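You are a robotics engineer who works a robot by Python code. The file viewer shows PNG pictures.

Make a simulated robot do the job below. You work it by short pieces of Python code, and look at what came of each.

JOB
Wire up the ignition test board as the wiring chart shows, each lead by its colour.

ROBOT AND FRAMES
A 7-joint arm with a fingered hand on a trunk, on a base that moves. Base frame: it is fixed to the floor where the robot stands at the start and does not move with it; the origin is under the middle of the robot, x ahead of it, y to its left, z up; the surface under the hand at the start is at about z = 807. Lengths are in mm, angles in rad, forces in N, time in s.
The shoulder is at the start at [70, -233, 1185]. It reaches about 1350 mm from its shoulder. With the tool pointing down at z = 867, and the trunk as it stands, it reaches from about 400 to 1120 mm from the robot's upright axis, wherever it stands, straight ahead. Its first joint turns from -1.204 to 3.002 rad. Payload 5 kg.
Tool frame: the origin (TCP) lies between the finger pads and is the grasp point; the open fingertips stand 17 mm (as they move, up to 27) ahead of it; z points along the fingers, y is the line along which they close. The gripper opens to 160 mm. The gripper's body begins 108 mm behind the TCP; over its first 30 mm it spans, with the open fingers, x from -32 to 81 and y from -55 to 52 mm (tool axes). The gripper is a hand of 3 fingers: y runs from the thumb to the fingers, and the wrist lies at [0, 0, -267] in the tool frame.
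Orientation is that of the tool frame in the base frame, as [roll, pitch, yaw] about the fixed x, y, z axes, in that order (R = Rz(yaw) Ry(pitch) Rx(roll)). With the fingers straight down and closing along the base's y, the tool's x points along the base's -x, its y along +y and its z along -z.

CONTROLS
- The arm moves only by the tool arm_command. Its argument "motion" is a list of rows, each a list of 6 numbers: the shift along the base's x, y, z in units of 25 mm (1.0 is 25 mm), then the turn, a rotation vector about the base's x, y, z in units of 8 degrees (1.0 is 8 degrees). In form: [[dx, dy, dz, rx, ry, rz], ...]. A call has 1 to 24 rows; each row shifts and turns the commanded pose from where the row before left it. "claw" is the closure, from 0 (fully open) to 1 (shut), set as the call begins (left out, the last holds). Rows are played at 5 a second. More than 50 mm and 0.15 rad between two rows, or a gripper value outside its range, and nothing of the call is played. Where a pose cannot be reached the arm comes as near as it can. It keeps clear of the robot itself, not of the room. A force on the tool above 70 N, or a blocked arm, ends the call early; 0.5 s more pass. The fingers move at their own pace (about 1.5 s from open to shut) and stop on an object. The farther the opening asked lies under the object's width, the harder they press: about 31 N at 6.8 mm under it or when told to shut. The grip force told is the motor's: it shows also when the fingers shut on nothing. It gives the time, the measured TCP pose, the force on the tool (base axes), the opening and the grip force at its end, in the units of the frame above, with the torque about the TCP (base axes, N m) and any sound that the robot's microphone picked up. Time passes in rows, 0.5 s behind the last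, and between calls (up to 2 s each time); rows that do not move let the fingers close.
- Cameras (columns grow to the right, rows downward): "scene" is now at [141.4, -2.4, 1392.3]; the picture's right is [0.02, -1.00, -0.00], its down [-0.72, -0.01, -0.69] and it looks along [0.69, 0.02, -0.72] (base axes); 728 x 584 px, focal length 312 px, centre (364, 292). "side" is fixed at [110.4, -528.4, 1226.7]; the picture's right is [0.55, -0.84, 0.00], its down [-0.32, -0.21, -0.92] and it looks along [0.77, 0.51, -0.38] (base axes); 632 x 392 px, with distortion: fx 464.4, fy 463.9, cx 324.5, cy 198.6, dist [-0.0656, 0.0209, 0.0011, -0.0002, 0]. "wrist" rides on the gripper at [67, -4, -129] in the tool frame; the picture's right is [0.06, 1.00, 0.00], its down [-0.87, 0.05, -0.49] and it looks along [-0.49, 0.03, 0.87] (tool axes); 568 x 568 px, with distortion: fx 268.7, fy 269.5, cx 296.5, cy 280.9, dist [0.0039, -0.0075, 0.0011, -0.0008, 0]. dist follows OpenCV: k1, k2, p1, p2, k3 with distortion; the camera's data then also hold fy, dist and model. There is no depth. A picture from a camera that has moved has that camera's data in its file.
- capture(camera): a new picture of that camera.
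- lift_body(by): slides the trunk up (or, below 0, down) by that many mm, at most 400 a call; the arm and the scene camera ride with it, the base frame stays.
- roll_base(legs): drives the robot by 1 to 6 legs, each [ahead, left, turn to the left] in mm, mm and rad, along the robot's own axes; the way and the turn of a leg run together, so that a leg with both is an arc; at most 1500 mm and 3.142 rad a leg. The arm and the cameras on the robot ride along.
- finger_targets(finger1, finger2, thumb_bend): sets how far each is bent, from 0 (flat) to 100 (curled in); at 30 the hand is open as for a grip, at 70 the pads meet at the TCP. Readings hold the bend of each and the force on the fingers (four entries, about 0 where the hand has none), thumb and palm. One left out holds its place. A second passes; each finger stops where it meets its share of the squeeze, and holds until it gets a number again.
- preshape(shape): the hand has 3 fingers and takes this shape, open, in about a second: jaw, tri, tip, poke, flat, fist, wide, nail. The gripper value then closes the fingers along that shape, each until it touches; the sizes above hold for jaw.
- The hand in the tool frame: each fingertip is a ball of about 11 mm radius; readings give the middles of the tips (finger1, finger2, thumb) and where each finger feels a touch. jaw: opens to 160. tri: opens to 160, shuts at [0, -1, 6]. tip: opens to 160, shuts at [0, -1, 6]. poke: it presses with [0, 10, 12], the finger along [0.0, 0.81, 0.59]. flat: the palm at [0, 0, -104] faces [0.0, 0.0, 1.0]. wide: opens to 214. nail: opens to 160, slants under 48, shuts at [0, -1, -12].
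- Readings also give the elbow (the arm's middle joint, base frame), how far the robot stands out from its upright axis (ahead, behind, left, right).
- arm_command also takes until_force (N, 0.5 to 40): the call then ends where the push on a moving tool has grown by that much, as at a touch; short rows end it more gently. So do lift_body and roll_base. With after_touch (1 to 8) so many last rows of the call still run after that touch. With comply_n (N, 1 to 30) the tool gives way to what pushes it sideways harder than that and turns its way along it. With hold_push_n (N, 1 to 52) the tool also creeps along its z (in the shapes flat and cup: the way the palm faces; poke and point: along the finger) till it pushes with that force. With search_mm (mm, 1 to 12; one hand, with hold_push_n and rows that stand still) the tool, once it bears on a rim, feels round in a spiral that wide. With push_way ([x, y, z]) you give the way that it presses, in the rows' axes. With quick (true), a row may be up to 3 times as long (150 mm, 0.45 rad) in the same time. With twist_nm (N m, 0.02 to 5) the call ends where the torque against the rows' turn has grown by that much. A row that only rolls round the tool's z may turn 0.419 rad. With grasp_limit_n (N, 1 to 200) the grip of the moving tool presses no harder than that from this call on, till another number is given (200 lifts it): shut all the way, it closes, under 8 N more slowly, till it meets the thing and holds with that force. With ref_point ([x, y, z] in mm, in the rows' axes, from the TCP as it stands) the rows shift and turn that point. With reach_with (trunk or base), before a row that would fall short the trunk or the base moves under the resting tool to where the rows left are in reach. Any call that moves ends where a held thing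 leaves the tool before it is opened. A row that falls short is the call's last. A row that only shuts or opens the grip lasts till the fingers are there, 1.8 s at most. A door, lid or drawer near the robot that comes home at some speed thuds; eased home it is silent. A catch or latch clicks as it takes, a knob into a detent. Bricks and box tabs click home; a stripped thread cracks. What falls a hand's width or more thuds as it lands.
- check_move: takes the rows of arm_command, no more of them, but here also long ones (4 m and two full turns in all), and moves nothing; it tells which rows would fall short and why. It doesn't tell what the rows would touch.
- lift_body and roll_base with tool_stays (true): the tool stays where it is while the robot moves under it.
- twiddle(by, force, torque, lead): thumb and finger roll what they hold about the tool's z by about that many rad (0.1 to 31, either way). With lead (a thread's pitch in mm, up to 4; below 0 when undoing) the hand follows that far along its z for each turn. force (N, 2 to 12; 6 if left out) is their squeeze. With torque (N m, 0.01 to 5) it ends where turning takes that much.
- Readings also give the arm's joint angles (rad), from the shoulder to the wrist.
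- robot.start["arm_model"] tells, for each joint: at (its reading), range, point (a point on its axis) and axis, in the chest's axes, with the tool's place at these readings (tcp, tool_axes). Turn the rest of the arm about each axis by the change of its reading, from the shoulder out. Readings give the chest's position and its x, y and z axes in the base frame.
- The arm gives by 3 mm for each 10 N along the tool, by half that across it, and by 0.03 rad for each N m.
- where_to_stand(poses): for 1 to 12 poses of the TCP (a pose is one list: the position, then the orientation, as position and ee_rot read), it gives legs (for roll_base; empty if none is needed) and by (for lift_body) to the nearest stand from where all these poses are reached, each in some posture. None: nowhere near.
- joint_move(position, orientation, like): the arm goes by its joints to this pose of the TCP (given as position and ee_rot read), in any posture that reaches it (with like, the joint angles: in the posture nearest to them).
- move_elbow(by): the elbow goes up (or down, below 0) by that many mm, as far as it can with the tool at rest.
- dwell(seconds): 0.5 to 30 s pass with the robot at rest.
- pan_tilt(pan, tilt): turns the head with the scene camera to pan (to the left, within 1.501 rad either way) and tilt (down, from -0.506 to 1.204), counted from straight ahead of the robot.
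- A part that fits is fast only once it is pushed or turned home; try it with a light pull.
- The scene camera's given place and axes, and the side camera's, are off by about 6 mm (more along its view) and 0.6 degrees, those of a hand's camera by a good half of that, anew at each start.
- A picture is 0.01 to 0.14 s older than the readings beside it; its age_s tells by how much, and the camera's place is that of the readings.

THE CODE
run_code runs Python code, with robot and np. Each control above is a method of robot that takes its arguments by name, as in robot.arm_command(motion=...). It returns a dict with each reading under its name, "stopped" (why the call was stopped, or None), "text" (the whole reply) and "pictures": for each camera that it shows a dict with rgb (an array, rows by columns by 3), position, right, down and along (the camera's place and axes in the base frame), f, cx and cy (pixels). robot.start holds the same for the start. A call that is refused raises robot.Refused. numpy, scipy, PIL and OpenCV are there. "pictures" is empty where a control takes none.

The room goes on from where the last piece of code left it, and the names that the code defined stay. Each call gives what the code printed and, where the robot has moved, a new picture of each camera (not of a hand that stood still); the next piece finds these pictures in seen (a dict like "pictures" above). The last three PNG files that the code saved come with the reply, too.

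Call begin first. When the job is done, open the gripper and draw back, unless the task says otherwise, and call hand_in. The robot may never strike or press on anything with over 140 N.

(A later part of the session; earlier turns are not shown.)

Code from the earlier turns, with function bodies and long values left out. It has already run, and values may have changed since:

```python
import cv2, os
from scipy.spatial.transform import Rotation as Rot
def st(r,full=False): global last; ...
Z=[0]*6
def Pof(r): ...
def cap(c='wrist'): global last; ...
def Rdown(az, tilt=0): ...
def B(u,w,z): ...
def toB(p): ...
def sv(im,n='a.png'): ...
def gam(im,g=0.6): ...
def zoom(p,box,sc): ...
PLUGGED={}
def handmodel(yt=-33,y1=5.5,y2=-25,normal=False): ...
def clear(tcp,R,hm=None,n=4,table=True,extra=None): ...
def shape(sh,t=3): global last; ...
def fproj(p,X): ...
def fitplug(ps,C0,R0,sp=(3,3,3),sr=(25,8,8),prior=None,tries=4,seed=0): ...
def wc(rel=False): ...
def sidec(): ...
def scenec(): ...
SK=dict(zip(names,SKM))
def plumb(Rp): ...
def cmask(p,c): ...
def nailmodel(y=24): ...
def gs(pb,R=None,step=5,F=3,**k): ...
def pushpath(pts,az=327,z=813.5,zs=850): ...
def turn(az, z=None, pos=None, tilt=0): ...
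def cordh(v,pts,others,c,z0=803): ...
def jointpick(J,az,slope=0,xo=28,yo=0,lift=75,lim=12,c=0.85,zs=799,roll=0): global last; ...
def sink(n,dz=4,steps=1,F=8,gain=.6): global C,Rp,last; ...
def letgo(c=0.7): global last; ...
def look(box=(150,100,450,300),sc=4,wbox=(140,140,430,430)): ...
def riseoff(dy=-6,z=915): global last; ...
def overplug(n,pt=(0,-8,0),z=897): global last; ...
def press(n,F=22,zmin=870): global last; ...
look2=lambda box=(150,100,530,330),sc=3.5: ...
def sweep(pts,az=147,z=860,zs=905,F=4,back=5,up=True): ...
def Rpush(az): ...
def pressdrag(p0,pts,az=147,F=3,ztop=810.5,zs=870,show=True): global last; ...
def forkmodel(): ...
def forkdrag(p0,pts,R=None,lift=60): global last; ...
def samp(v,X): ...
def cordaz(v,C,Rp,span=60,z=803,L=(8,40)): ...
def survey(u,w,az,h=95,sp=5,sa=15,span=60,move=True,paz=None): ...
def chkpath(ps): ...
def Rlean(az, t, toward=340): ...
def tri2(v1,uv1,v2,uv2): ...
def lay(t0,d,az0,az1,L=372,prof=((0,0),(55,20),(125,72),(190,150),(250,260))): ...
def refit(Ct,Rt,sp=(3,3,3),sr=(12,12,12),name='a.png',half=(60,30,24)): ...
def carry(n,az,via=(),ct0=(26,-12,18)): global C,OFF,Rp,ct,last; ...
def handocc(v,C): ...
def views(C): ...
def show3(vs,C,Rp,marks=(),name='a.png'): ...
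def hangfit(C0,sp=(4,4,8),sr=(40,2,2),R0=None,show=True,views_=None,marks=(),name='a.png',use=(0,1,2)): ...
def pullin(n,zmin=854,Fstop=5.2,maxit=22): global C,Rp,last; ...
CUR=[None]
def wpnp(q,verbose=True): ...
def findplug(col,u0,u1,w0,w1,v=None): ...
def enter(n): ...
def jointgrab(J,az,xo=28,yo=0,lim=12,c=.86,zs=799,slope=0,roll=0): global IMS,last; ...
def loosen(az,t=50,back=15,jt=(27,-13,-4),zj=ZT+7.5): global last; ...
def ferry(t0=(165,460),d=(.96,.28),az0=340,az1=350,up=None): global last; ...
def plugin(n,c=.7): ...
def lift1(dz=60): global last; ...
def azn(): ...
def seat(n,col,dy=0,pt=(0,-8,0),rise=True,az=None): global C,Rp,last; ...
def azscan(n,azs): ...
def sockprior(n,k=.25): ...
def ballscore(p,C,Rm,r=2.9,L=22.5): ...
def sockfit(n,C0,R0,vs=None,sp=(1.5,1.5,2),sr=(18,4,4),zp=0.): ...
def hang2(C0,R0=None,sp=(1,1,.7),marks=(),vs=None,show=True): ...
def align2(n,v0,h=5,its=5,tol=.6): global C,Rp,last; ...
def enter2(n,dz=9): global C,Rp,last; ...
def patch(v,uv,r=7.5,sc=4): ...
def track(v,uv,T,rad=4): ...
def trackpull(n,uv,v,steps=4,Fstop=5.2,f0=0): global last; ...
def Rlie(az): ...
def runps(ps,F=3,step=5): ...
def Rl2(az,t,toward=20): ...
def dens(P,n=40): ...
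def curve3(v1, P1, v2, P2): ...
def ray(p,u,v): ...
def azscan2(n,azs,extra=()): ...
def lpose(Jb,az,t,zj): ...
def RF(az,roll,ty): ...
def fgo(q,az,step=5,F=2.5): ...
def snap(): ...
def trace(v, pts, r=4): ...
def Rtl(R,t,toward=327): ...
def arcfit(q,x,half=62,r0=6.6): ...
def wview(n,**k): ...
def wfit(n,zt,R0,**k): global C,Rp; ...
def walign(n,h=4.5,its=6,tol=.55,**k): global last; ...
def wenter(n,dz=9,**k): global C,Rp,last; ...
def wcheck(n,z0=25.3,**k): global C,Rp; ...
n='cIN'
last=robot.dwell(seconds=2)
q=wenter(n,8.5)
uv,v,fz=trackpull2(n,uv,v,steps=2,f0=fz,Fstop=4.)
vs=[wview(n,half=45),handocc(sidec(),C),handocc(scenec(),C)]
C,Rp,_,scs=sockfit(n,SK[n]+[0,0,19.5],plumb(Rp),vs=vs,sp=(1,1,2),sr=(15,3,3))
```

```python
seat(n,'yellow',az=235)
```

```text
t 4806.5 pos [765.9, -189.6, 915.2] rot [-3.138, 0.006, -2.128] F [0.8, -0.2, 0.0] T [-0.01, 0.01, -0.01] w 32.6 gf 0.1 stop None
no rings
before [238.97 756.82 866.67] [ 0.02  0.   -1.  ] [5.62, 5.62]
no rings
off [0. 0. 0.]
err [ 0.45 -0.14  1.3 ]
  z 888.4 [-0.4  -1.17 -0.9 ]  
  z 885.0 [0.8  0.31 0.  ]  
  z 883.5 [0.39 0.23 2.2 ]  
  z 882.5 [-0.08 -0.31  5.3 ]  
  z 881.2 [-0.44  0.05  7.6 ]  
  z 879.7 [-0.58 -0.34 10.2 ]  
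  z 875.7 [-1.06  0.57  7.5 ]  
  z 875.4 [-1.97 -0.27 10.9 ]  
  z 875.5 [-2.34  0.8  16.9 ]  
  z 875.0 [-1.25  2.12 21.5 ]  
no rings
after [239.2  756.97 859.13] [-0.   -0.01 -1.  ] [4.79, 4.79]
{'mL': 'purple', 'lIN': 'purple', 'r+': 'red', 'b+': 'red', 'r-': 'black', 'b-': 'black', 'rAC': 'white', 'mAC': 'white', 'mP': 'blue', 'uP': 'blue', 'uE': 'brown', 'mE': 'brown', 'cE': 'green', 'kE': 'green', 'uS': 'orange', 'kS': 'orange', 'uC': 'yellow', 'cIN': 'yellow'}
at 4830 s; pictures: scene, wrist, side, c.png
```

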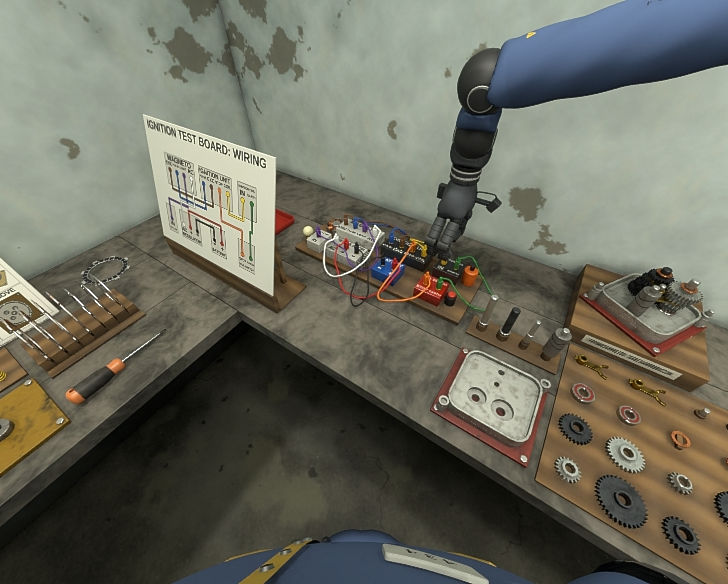

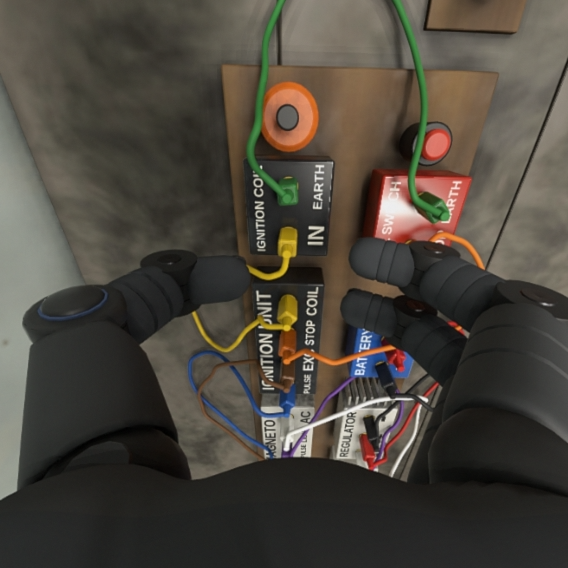

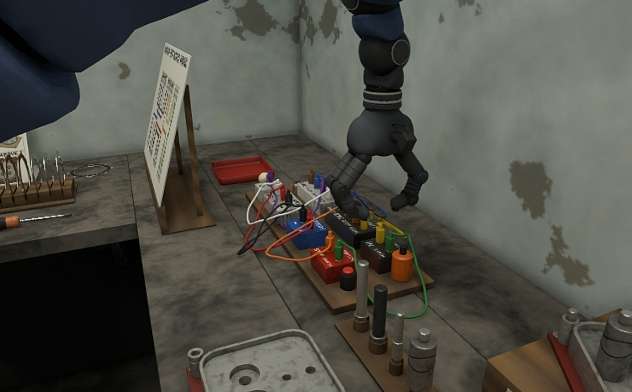

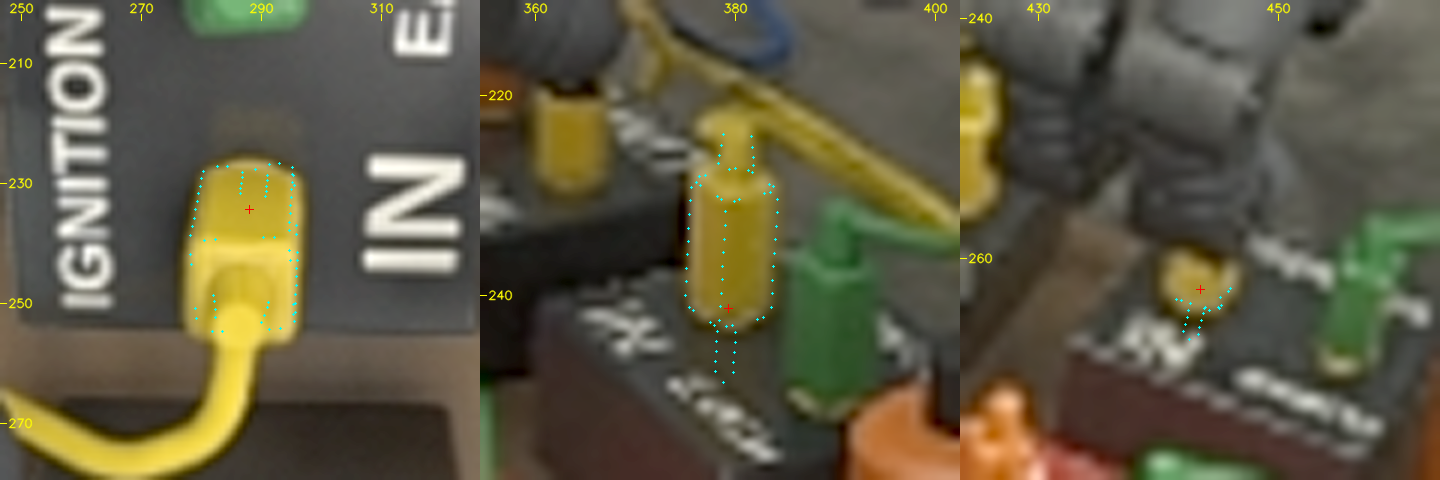

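```python
CUR[0]=None
gs(toB(Pof(last))+[0,0,70],step=8)
runps([((250,790,985),Rdown(280)),((255,815,980),Rdown(327))],step=10)
last=robot.arm_command(motion=[Z]*8,claw=.2,grasp_limit_n=200)
ps=[((255,850,935),Rdown(327)),((385,850,935),Rdown(327)),((520,845,935),Rdown(327))]
for pb,R_ in ps: print(clear(B(*pb),R_,handmodel(-42,50,50,True),table=False,n=2))
VB=[]
if chkpath(ps):
    for pb,R_ in ps:
        if not gs(pb,R_,step=8,F=3): break
        last=robot.dwell(seconds=.5);VB.append(wc())
for k,q in enumerate(VB): sv(gam(zoom(q,(130,240,470,470),4.5),.75),'abc'[k]+'.png')
```

```text
[2, 4] every row is in reach

[(18.9, 'wall', 'cam0'), (73.5, 'plug_cE', 'f2_0')]
[(18.9, 'wall', 'cam0'), (73.8, 'plug_uS', 'f2_0')]
[(23.9, 'wall', 'cam0'), (71.3, 'plug_mAC', 'f2_0')]
[1, 3, 5] every row is in reach
at 4861 s; pictures: scene, wrist, side, a.png, b.png, c.png
```

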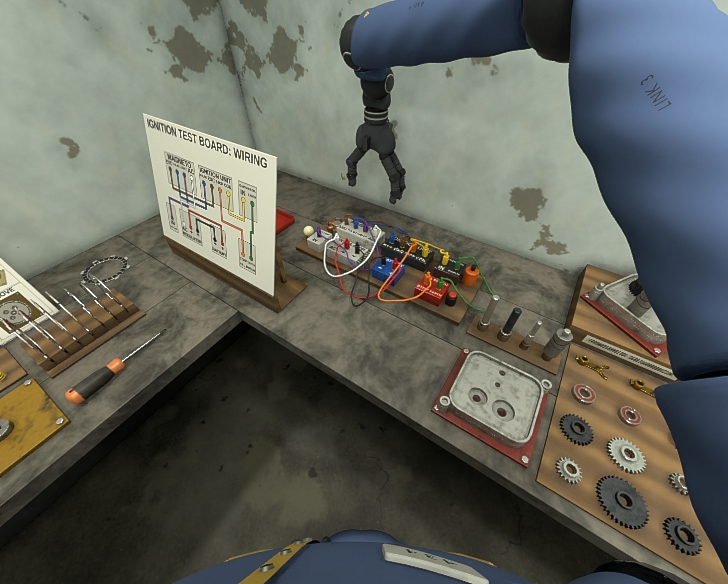

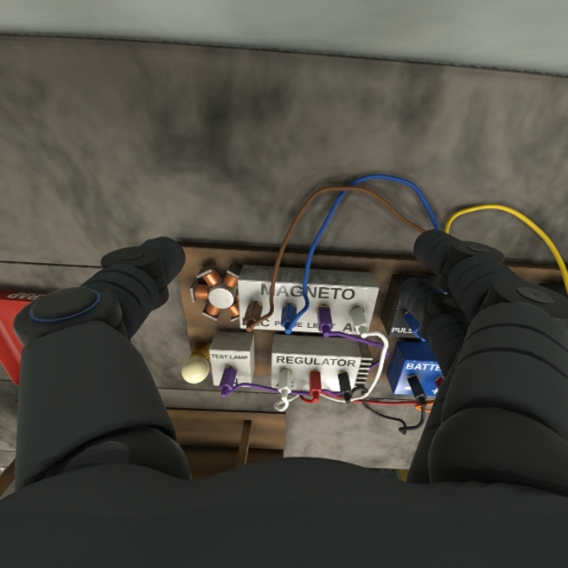

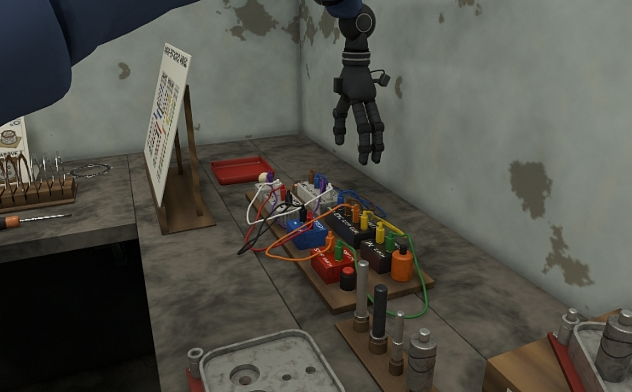

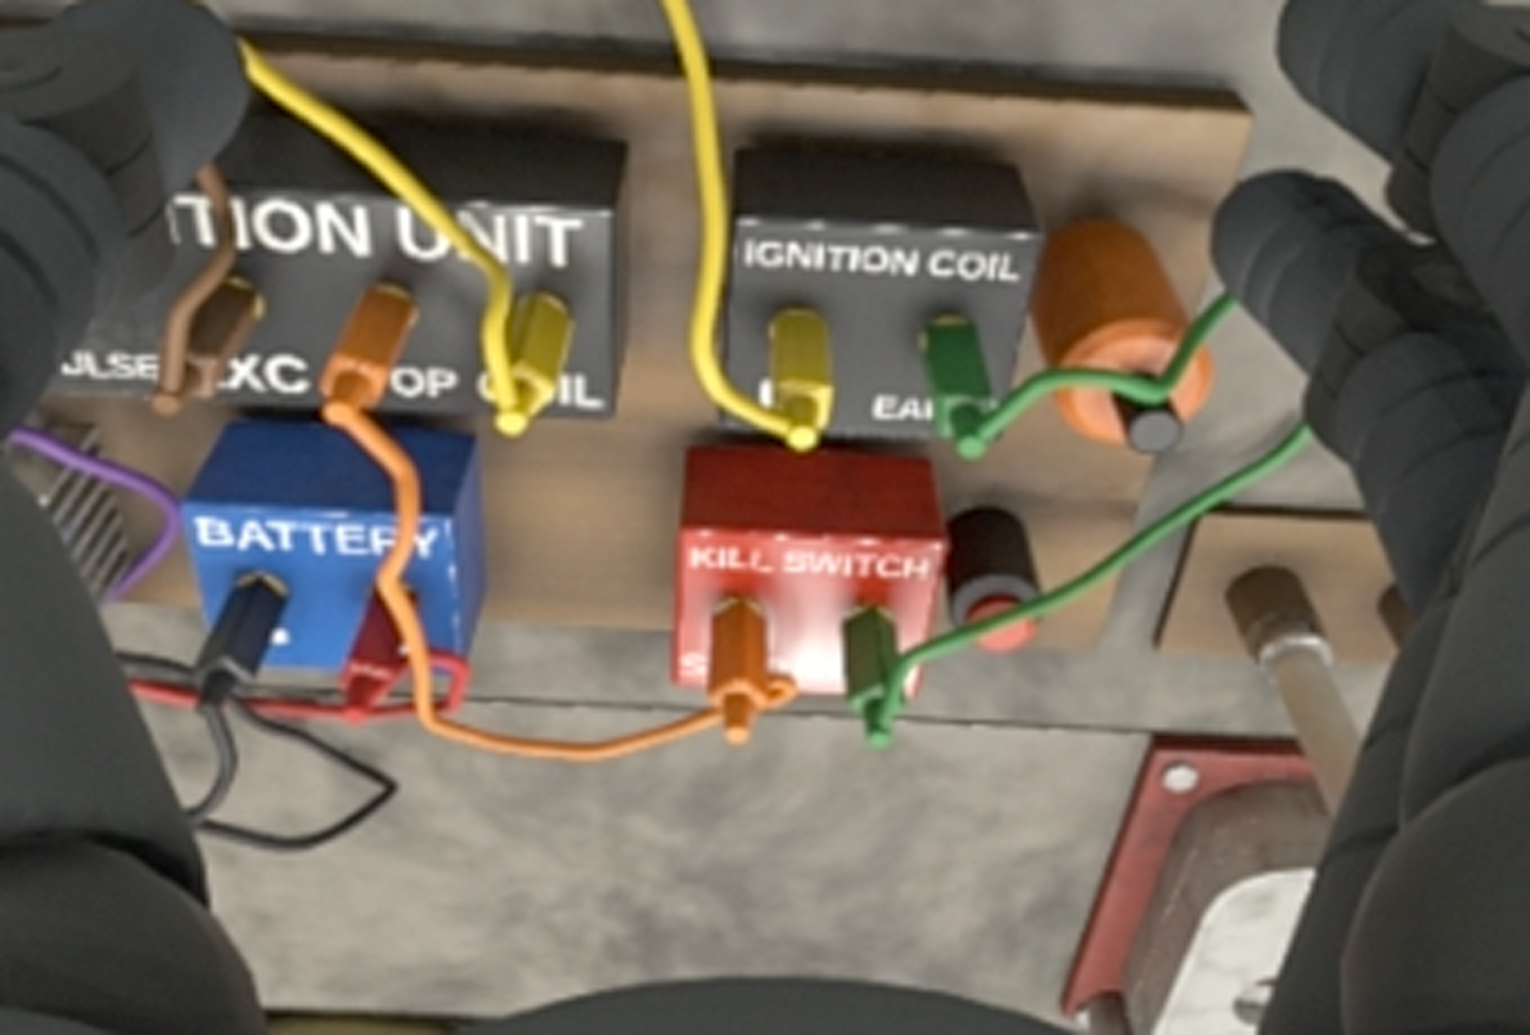

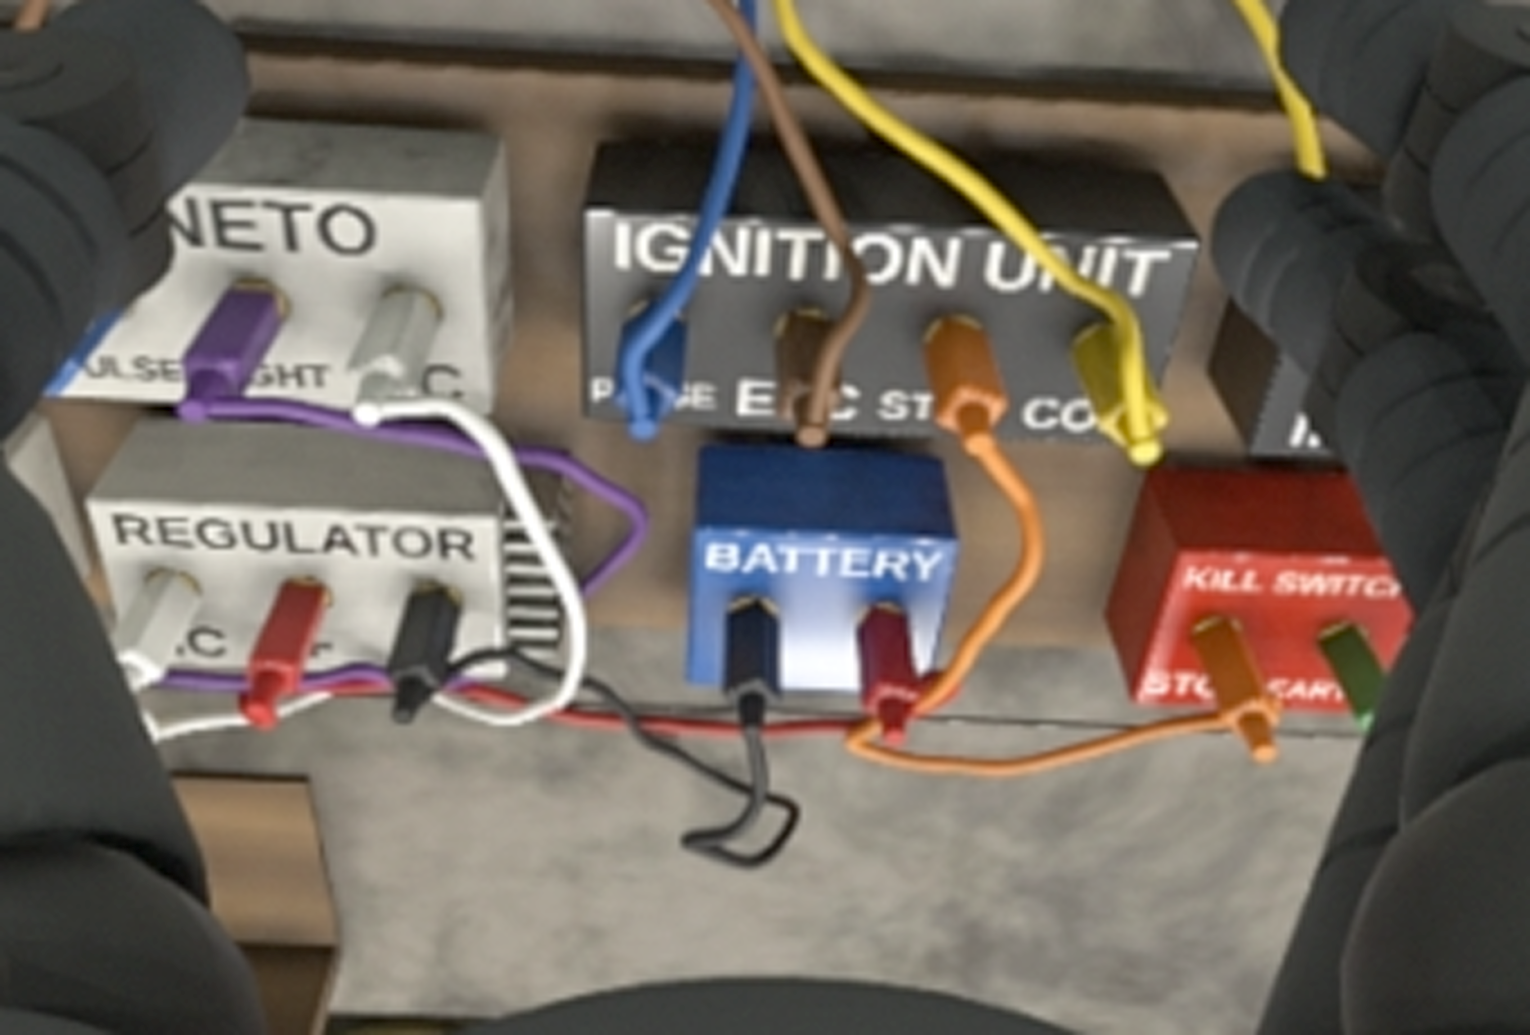

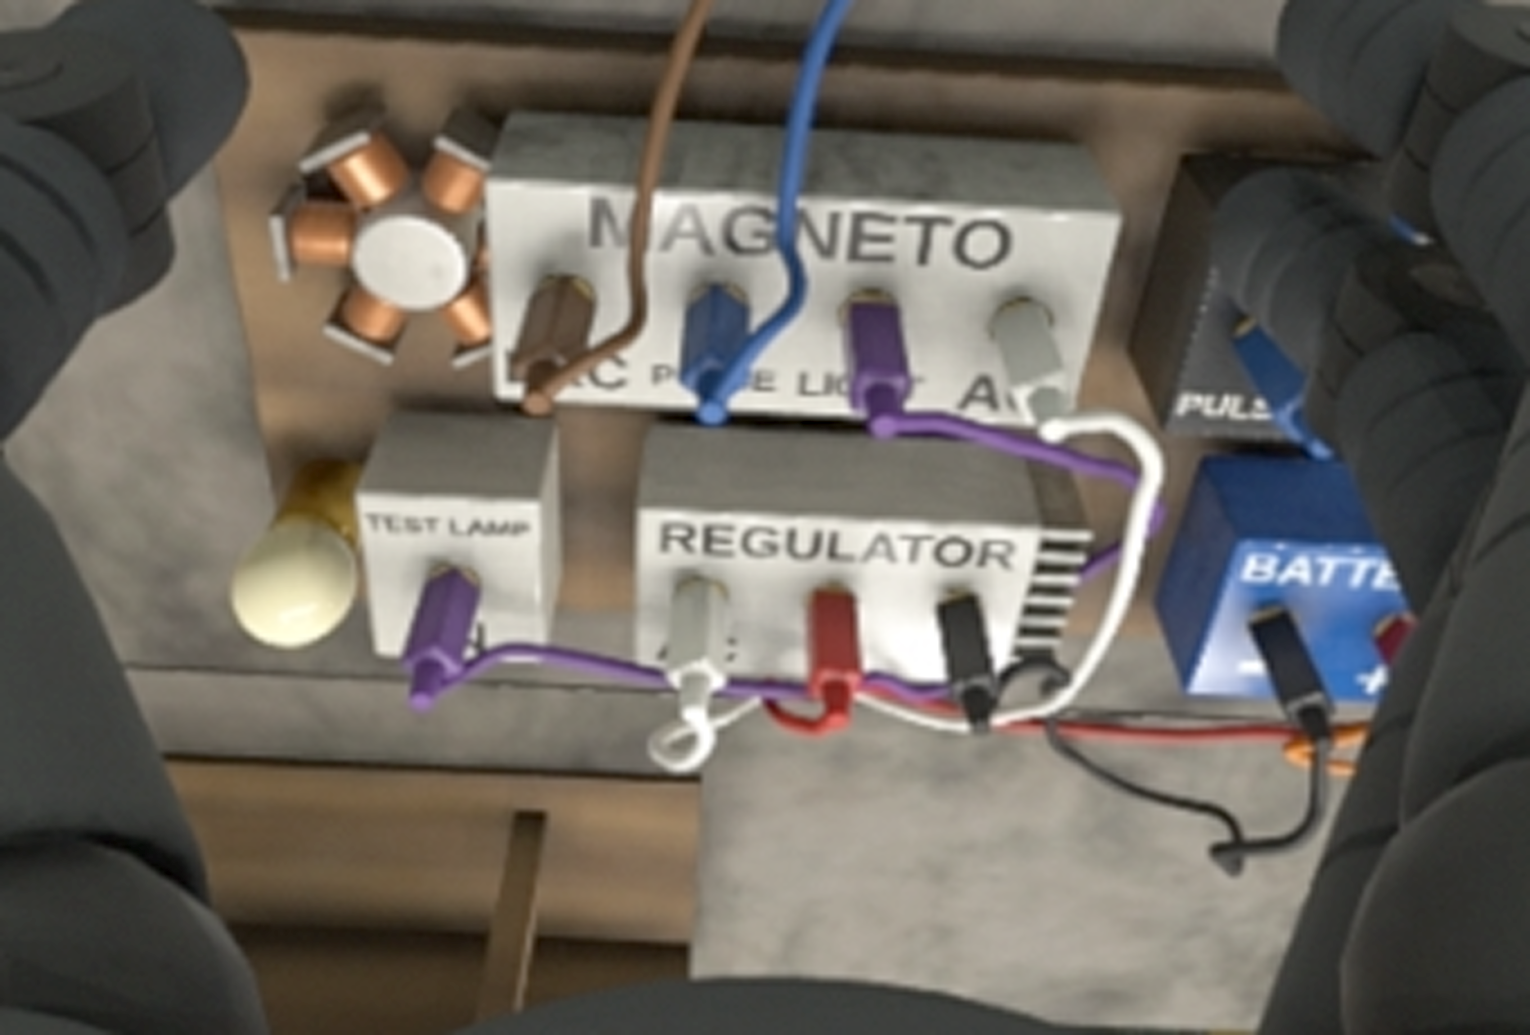

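```python
def chk1(n):
    vs=[]
    for q in VB:
        uv=fproj(q,SK[n]+[0,0,15])
        if 200<uv[0]<395 and uv[1]<440: vs.append(q)
    best=None;f=sockprior(n,.1)
    for r_ in (0,30,60):
        R0=Rot.from_euler('z',r_,degrees=True).as_matrix()@plumb(Rp)
        C1,R1,scs=fitplug(vs,SK[n]+[0,0,13.5],R0,sp=(1,1,1.5),sr=(20,1,1),tries=1,prior=f)
        if best is None or scs[0]>best[2]: best=(C1,R1,scs[0])
    return best,vs
ims=[]
for n_ in PLUGGED:
    (C1,R1,sc_),vs=chk1(n_);print(n_,PLUGGED[n_],len(vs),np.round(toB(C1-SK[n_]),1),sc_)
    q=min(vs,key=lambda q:abs(fproj(q,SK[n_])[0]-296));uv=fproj(q,SK[n_]+[0,0,16]);x0,y0=int(uv[0])-13,int(uv[1])-21
    im=gam(zoom(q,(x0,y0,x0+26,y0+44),7),.7).copy()
    for zz in (0,35.):
        p_=fproj(q,SK[n_]+[0,0,zz]);cv2.drawMarker(im,(int((p_[0]+.5-x0)*7),int((p_[1]+.5-y0)*7)),(0,255,255),0,9)
    cv2.putText(im,n_,(3,14),0,.55,(255,0,255),2);ims.append(im)
sv(np.vstack([np.hstack(ims[:9]),np.hstack(ims[9:])]),'a.png')
sv(zoom(cap('scene'),(135,105,290,305),6),'b.png')
```

```text
mL purple 1 [ 0.2  0.2 15.5] 6.07
lIN purple 1 [ 0.3 -0.  13.5] 4.66
r+ red 1 [-0.2 -0.1 13.1] 5.81
b+ red 2 [ 0.2  0.3 13.9] 4.9
r- black 2 [ 0.1 -0.3 13.2] 6.05
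b- black 1 [ 0.2 -0.1 14.2] 6.07
rAC white 1 [-0.2  0.5 15.2] 3.87
mAC white 2 [ 0.1  0.1 13.6] 3.65
mP blue 1 [ 0.2  0.5 13.6] 4.93
uP blue 1 [-0.  -0.3 12.9] 4.39
uE brown 1 [ 0.  -0.  13.8] 4.03
mE brown 1 [ 0.8  0.5 13.8] 4.7
cE green 1 [ 0.8 -0.5 15.2] 4.13
kE green 1 [ 0.9 -0.4 14.6] 5.23
uS orange 2 [-0.   0.4 14.7] 4.11
kS orange 1 [ 0.5  0.  15.8] 5.07
uC yellow 2 [-0.1  0.3 15.1] 4.16
cIN yellow 1 [ 0.1  0.  14. ] 4.38
at 4861 s; pictures: a.png, b.png
```

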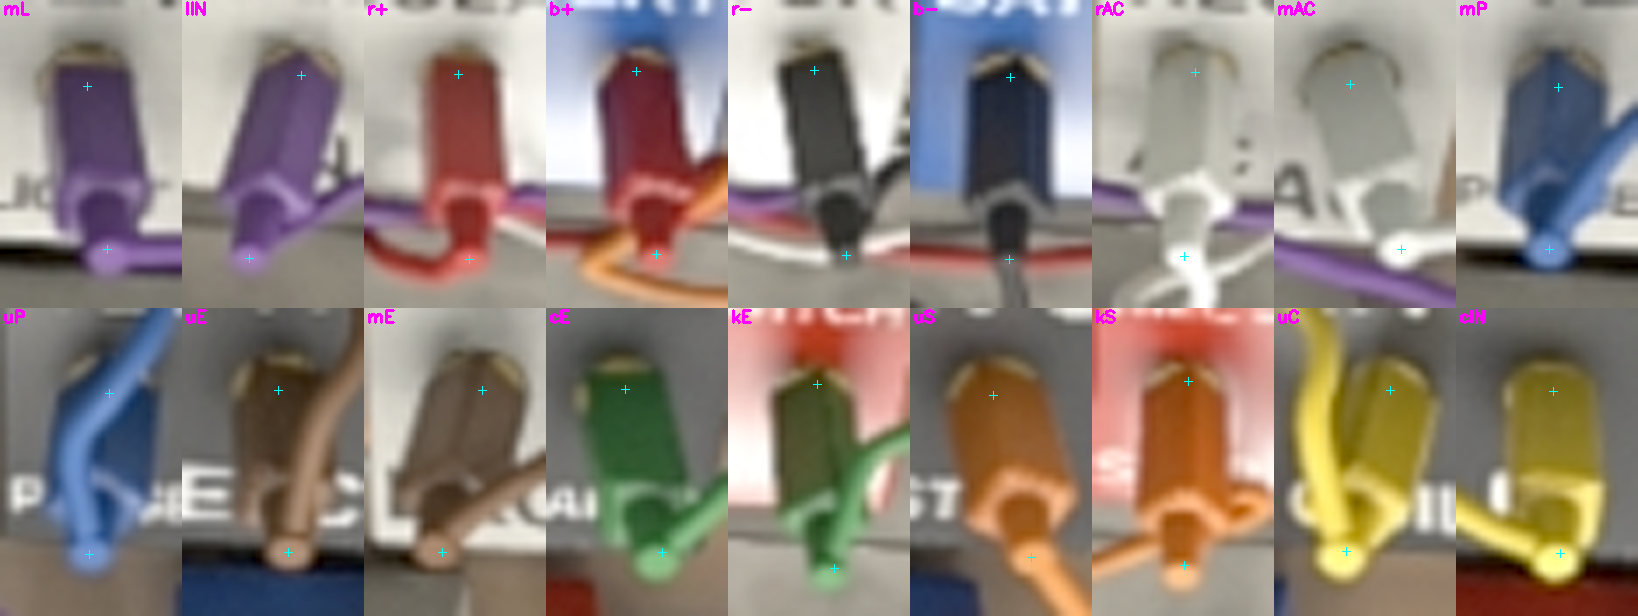

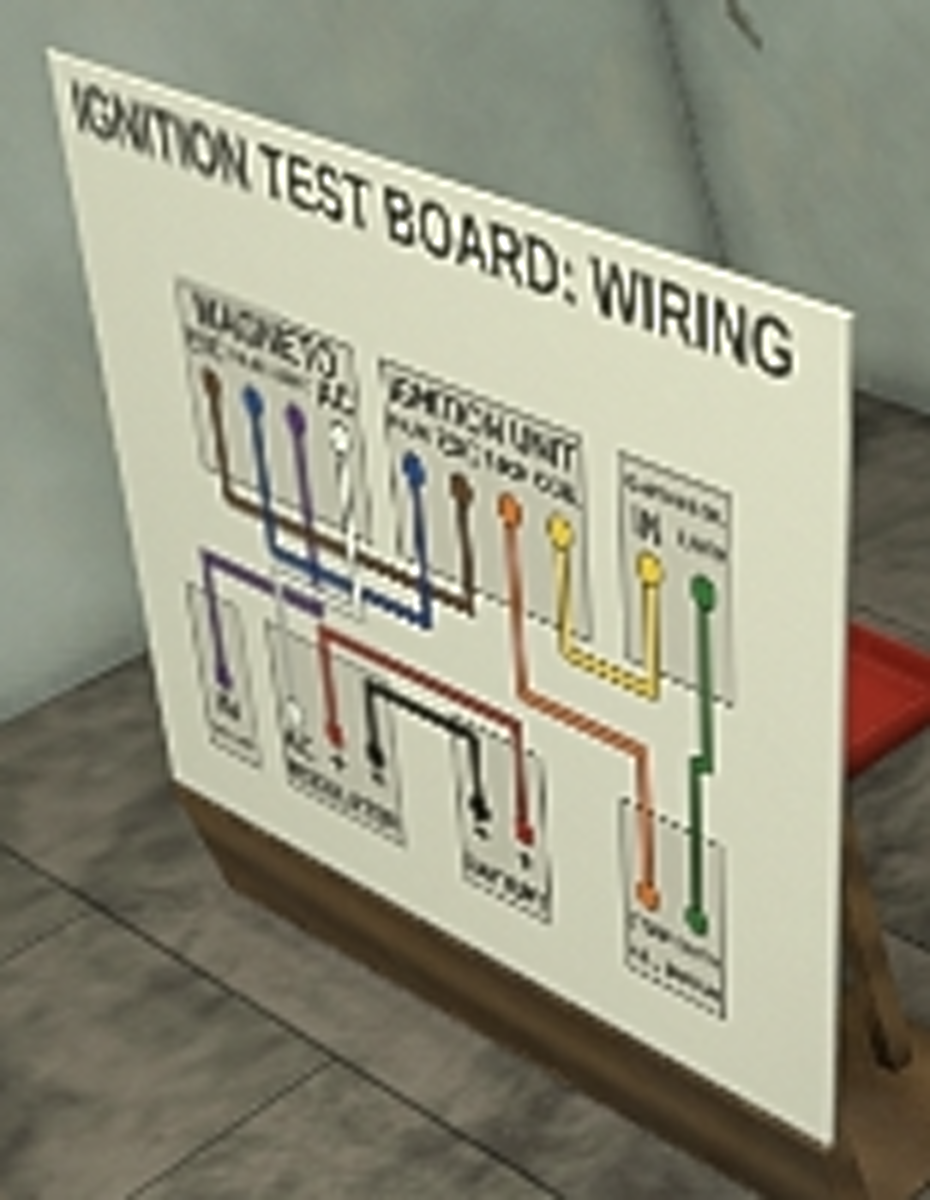

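```python
last=robot.arm_command(motion=[Z]*6,claw=.75)
ps=[((510,790,975),Rdown(300)),((505,755,975),Rdown(237)),((505,750,922),Rdown(237))]
for pb,R_ in ps: print(clear(B(*pb),R_,nailmodel(31),table=False,n=2))
print(clear(SK['mL']-Rdown(237)@np.array([0,-8,0.])+[0,0,875-SK['mL'][2]],Rdown(237),nailmodel(7),table=False,n=5))
if runps(ps,step=8):
    n='mL';C=SK[n]+[0,0,14.];Rp=plumb(Rp)
    seat(n,'purple',rise=False,az=237)
```

```text
[(84.6, 'wall', 'cam0'), (92.7, 'plug_mL', 'f2_0')]
[(95.5, 'plug_mP', 'f2_0'), (95.6, 'plug_mL', 'f1_0')]
[(44.3, 'plug_mL', 'th0'), (44.4, 'plug_mP', 'th0')]
[(-6.7, 'plug_mL', 'th0'), (6.4, 'plug_mP', 'f2_0'), (6.6, 'plug_mAC', 'f1_0'), (28.3, 'mag', 'f1_0'), (31.5, 'plug_r+', 'f1_1')]
[1, 4, 5] every row is in reach

no rings
before [488.83 755.55 858.65] [ 0.    0.05 -1.  ] [3.64, 3.63]
no rings
off [0. 0. 0.]
err [ 0.93 -0.06  1.3 ]
  z 887.8 [ 0.06 -0.28  0.3 ]  
  z 884.8 [ 0.05  0.8  -0.1 ]  
  z 881.6 [0.74 0.95 0.1 ]  
  z 880.9 [ 0.78 -0.27  0.1 ]  
  z 878.9 [-0.08  0.05  0.6 ]  
  z 878.6 [-0.08  0.05  4.8 ]  
  z 877.7 [-0.12  0.91  8.8 ]  
  z 877.2 [-0.23  0.39 13.4 ]  
  z 874.9 [-0.43  0.99 15.9 ]  
  z 874.5 [-0.99  1.96 19.5 ]  
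  z 875.1 [-1.49  1.56 24.5 ]  
no rings
after [488.67 755.71 859.17] [ 0.01 -0.02 -1.  ] [4.14, 4.14]
{'mL': 'purple', 'lIN': 'purple', 'r+': 'red', 'b+': 'red', 'r-': 'black', 'b-': 'black', 'rAC': 'white', 'mAC': 'white', 'mP': 'blue', 'uP': 'blue', 'uE': 'brown', 'mE': 'brown', 'cE': 'green', 'kE': 'green', 'uS': 'orange', 'kS': 'orange', 'uC': 'yellow', 'cIN': 'yellow'}
at 4902 s; pictures: scene, wrist, side, c.png
```

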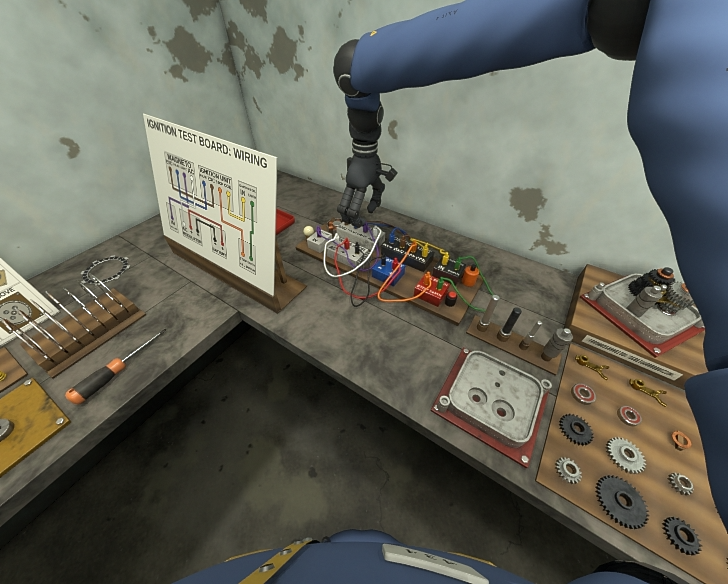

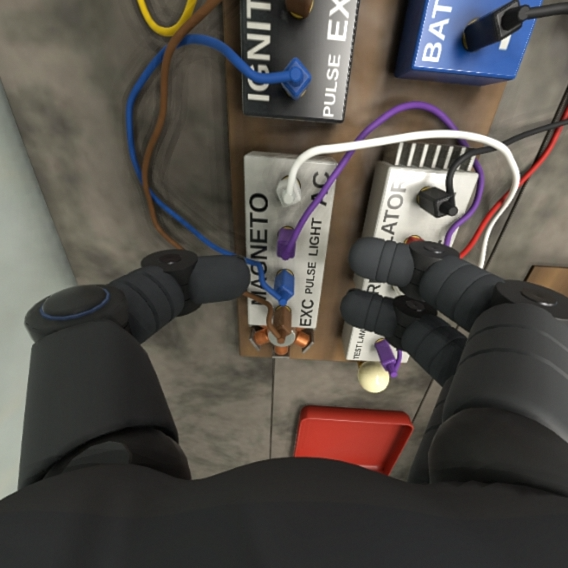

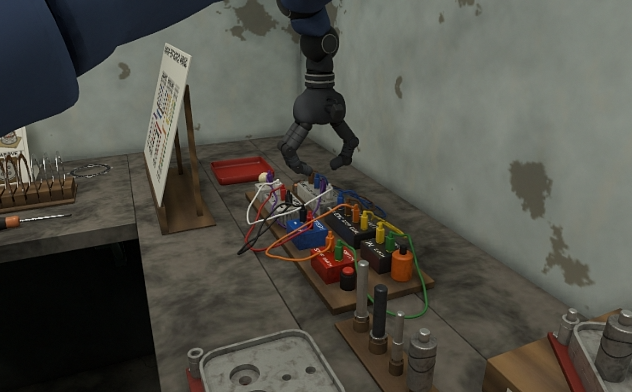

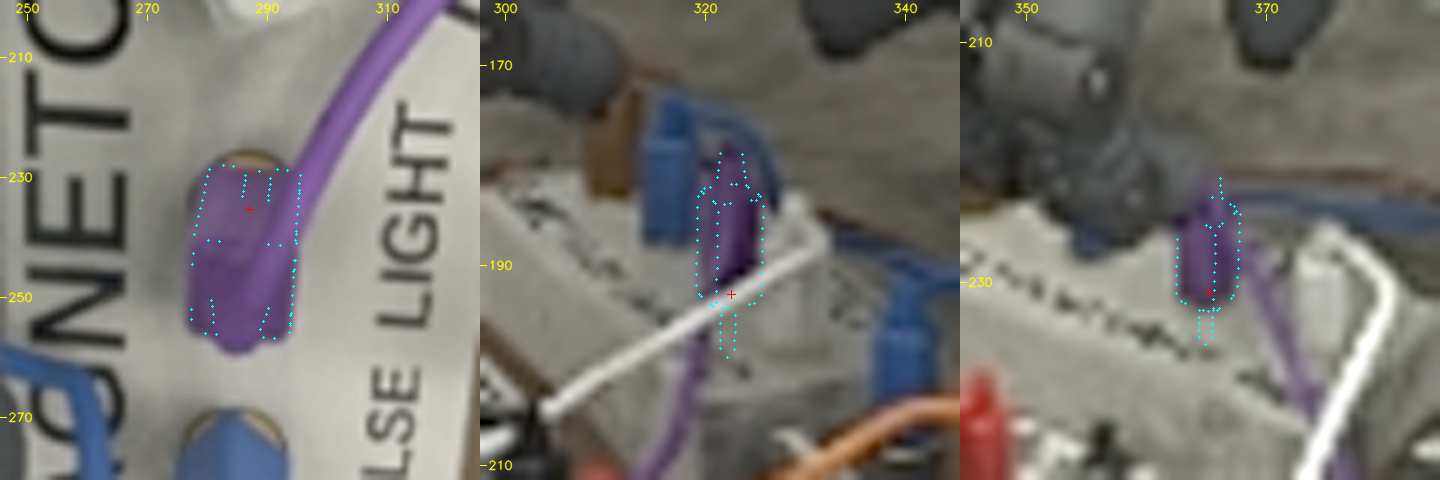

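```python
CUR[0]=None
gs(toB(Pof(last))+[0,0,60],step=8)
runps([((510,800,975),Rdown(327))],step=10)
last=robot.arm_command(motion=[Z]*8,claw=.2,grasp_limit_n=200)
runps([((520,845,935),Rdown(327))],step=8);last=robot.dwell(seconds=.5)
q2=wc();VB0=list(VB);ims=[]
for q in (VB0[2],q2):
    VB=[q];row=[]
    for n_ in ('mE','mP','mL','mAC','lIN','rAC','r+','r-'):
        (C1,R1,sc_),vs=chk1(n_);print(n_,np.round(toB(C1-SK[n_]),1),end='; ')
        uv=fproj(q,SK[n_]+[0,0,16]);x0,y0=uv[0]-13,uv[1]-21
        M=np.array([[8,0,-8*x0],[0,8,-8*y0]],float);im=gam(cv2.warpAffine(q['rgb'],M,(208,352),flags=cv2.INTER_CUBIC),.7).copy()
        for zz in (0,35.):
            p_=fproj(q,SK[n_]+[0,0,zz]);cv2.drawMarker(im,(int((p_[0]-x0)*8),int((p_[1]-y0)*8)),(0,255,255),0,9)
        cv2.putText(im,n_,(3,14),0,.55,(255,0,255),2);row.append(im)
    print();ims.append(np.hstack(row))
VB=VB0
sv(np.vstack(ims),'a.png')
```

```text
[4] every row is in reach

[1] every row is in reach

mE [ 0.9  0.6 14.2]; mP [-0.   0.1 13.4]; mL [ 0.2  0.1 15.4]; mAC [ 0.1  0.5 15. ]; lIN [ 0.3 -0.  13.5]; rAC [-0.2  0.5 15.2]; r+ [-0.2 -0.1 13.1]; r- [ 0.  -0.3 13.3]; 
mE [ 0.7  0.3 11. ]; mP [ 0.3  0.3 12.9]; mL [ 0.3  0.6 13.4]; mAC [ 0.5  0.6 15.1]; lIN [0.3 0.1 9.9]; rAC [-0.   0.4 14.7]; r+ [-0.1 -0.1 12.9]; r- [ 0.  -0.3 13.2];
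at 4919 s; pictures: scene, wrist, side, a.png
```

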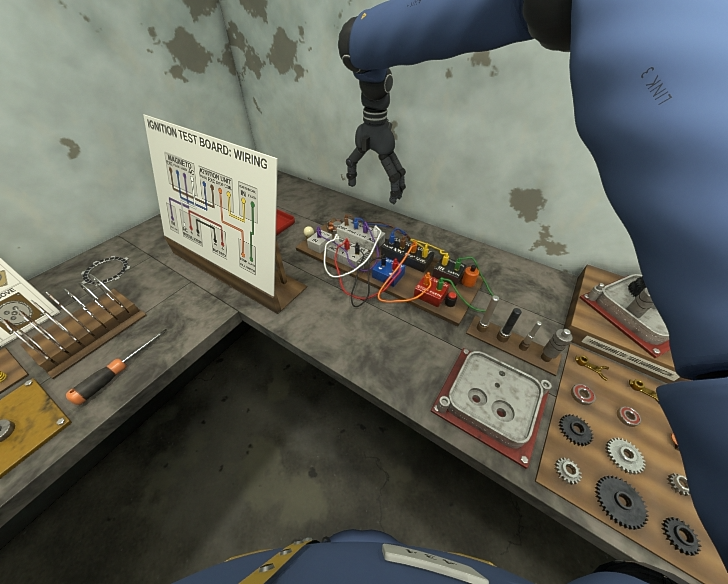

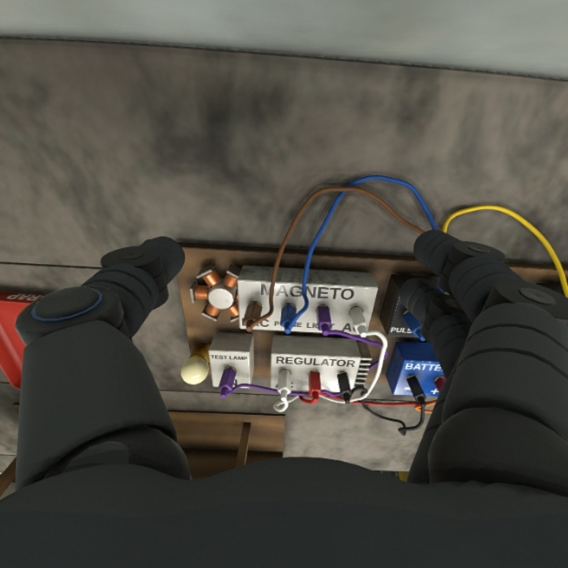

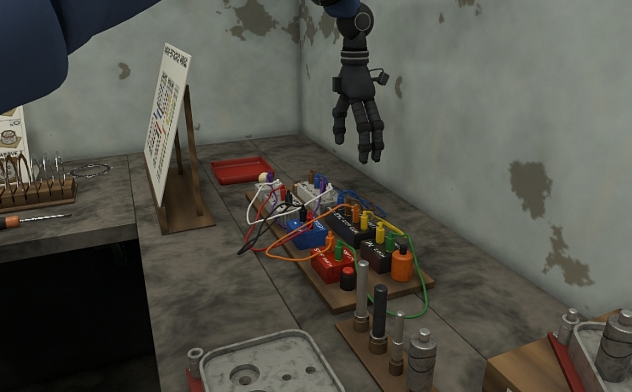

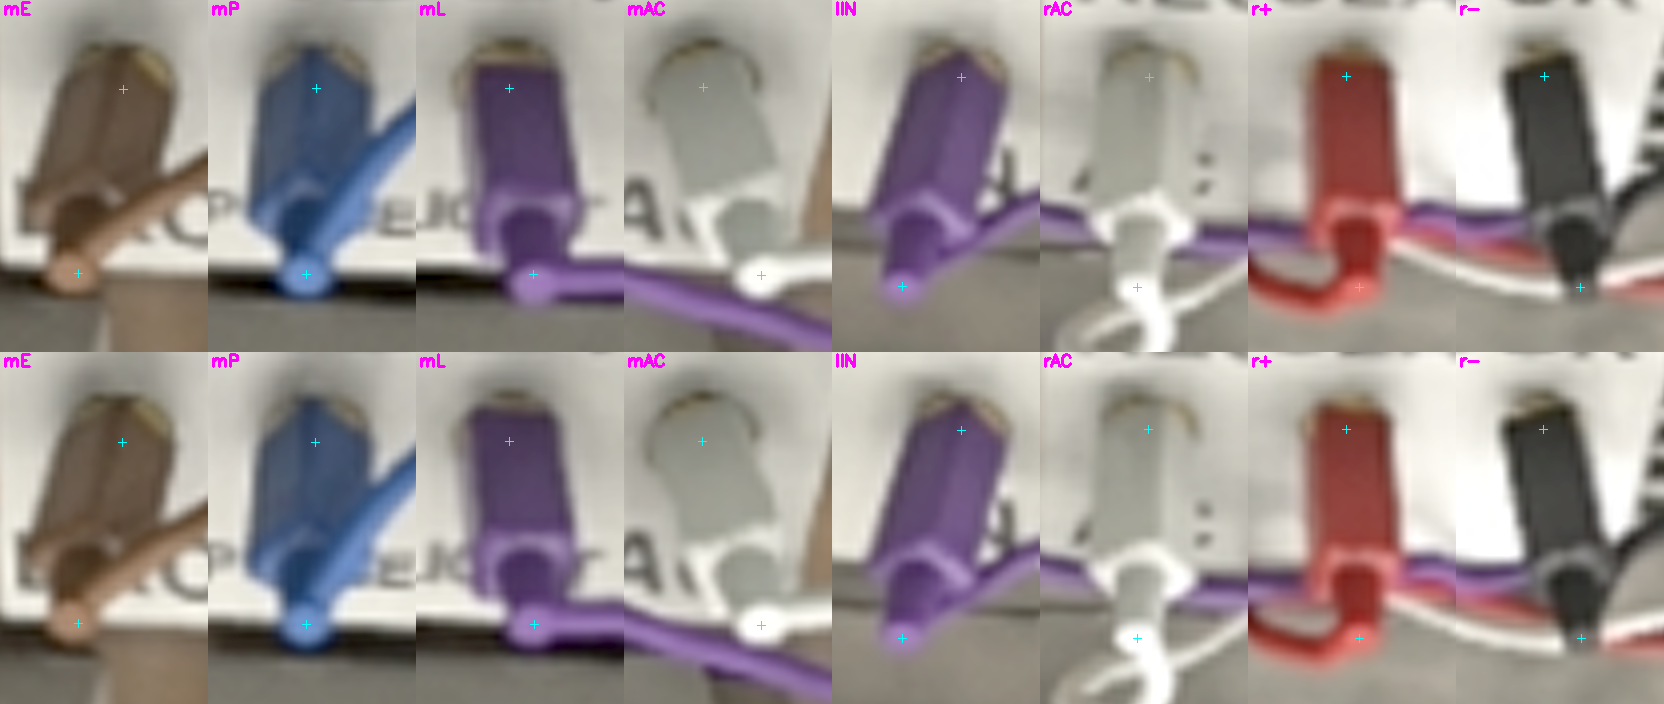

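```python
ps=[((480,800,1010),Rdown(320)),((330,700,1080),Rdown(270)),((230,520,1120),Rdown(200))]
for pb,R_ in ps: print(clear(B(*pb),R_,handmodel(-42,50,50,True),table=False,n=2))
print(runps(ps,step=12))
shape('jaw',2);last=robot.arm_command(motion=[Z]*8,claw=0.0);last=robot.dwell(seconds=3);st(last)
s0=robot.start['pictures'];print(s0.keys(),s0['scene']['position'],cap('scene')['position'])
sv(np.vstack([zoom(s0['side'],(0,0,632,392),2),zoom(cap('side'),(0,0,632,392),2)]),'a.png')
sv(np.hstack([zoom(s0['scene'],(0,80,728,584),1.2),zoom(cap('scene'),(0,80,728,584),1.2)]),'b.png')
```

```text
[(68.8, 'wall', 'cam0'), (112.3, 'plug_mAC', 'f2_0')]
[(181.4, 'plug_b+', 'f2_0'), (181.4, 'plug_uE', 'th0')]
[(221.5, 'chart', 'f2_1'), (228.5, 'sh1', 'th0')]
[1, 3, 6] every row is in reach

True
jaw [[15.3, 91.7, 5.7], [-15.0, 90.6, 5.7], [-0.4, -91.5, 5.6]]
t 4949.5 pos [562.9, -88.8, 1119.7] rot [3.139, -0.001, -2.79] F [0.3, -0.8, 0.2] T [0.01, -0.01, 0.02] w 159.5 gf 0.1 stop None
dict_keys(['scene', 'wrist', 'side']) [ 141.4   -2.4 1392.3] [ 139.6   -2.8 1398.2]
at 4950 s; pictures: scene, wrist, side, a.png, b.png
```

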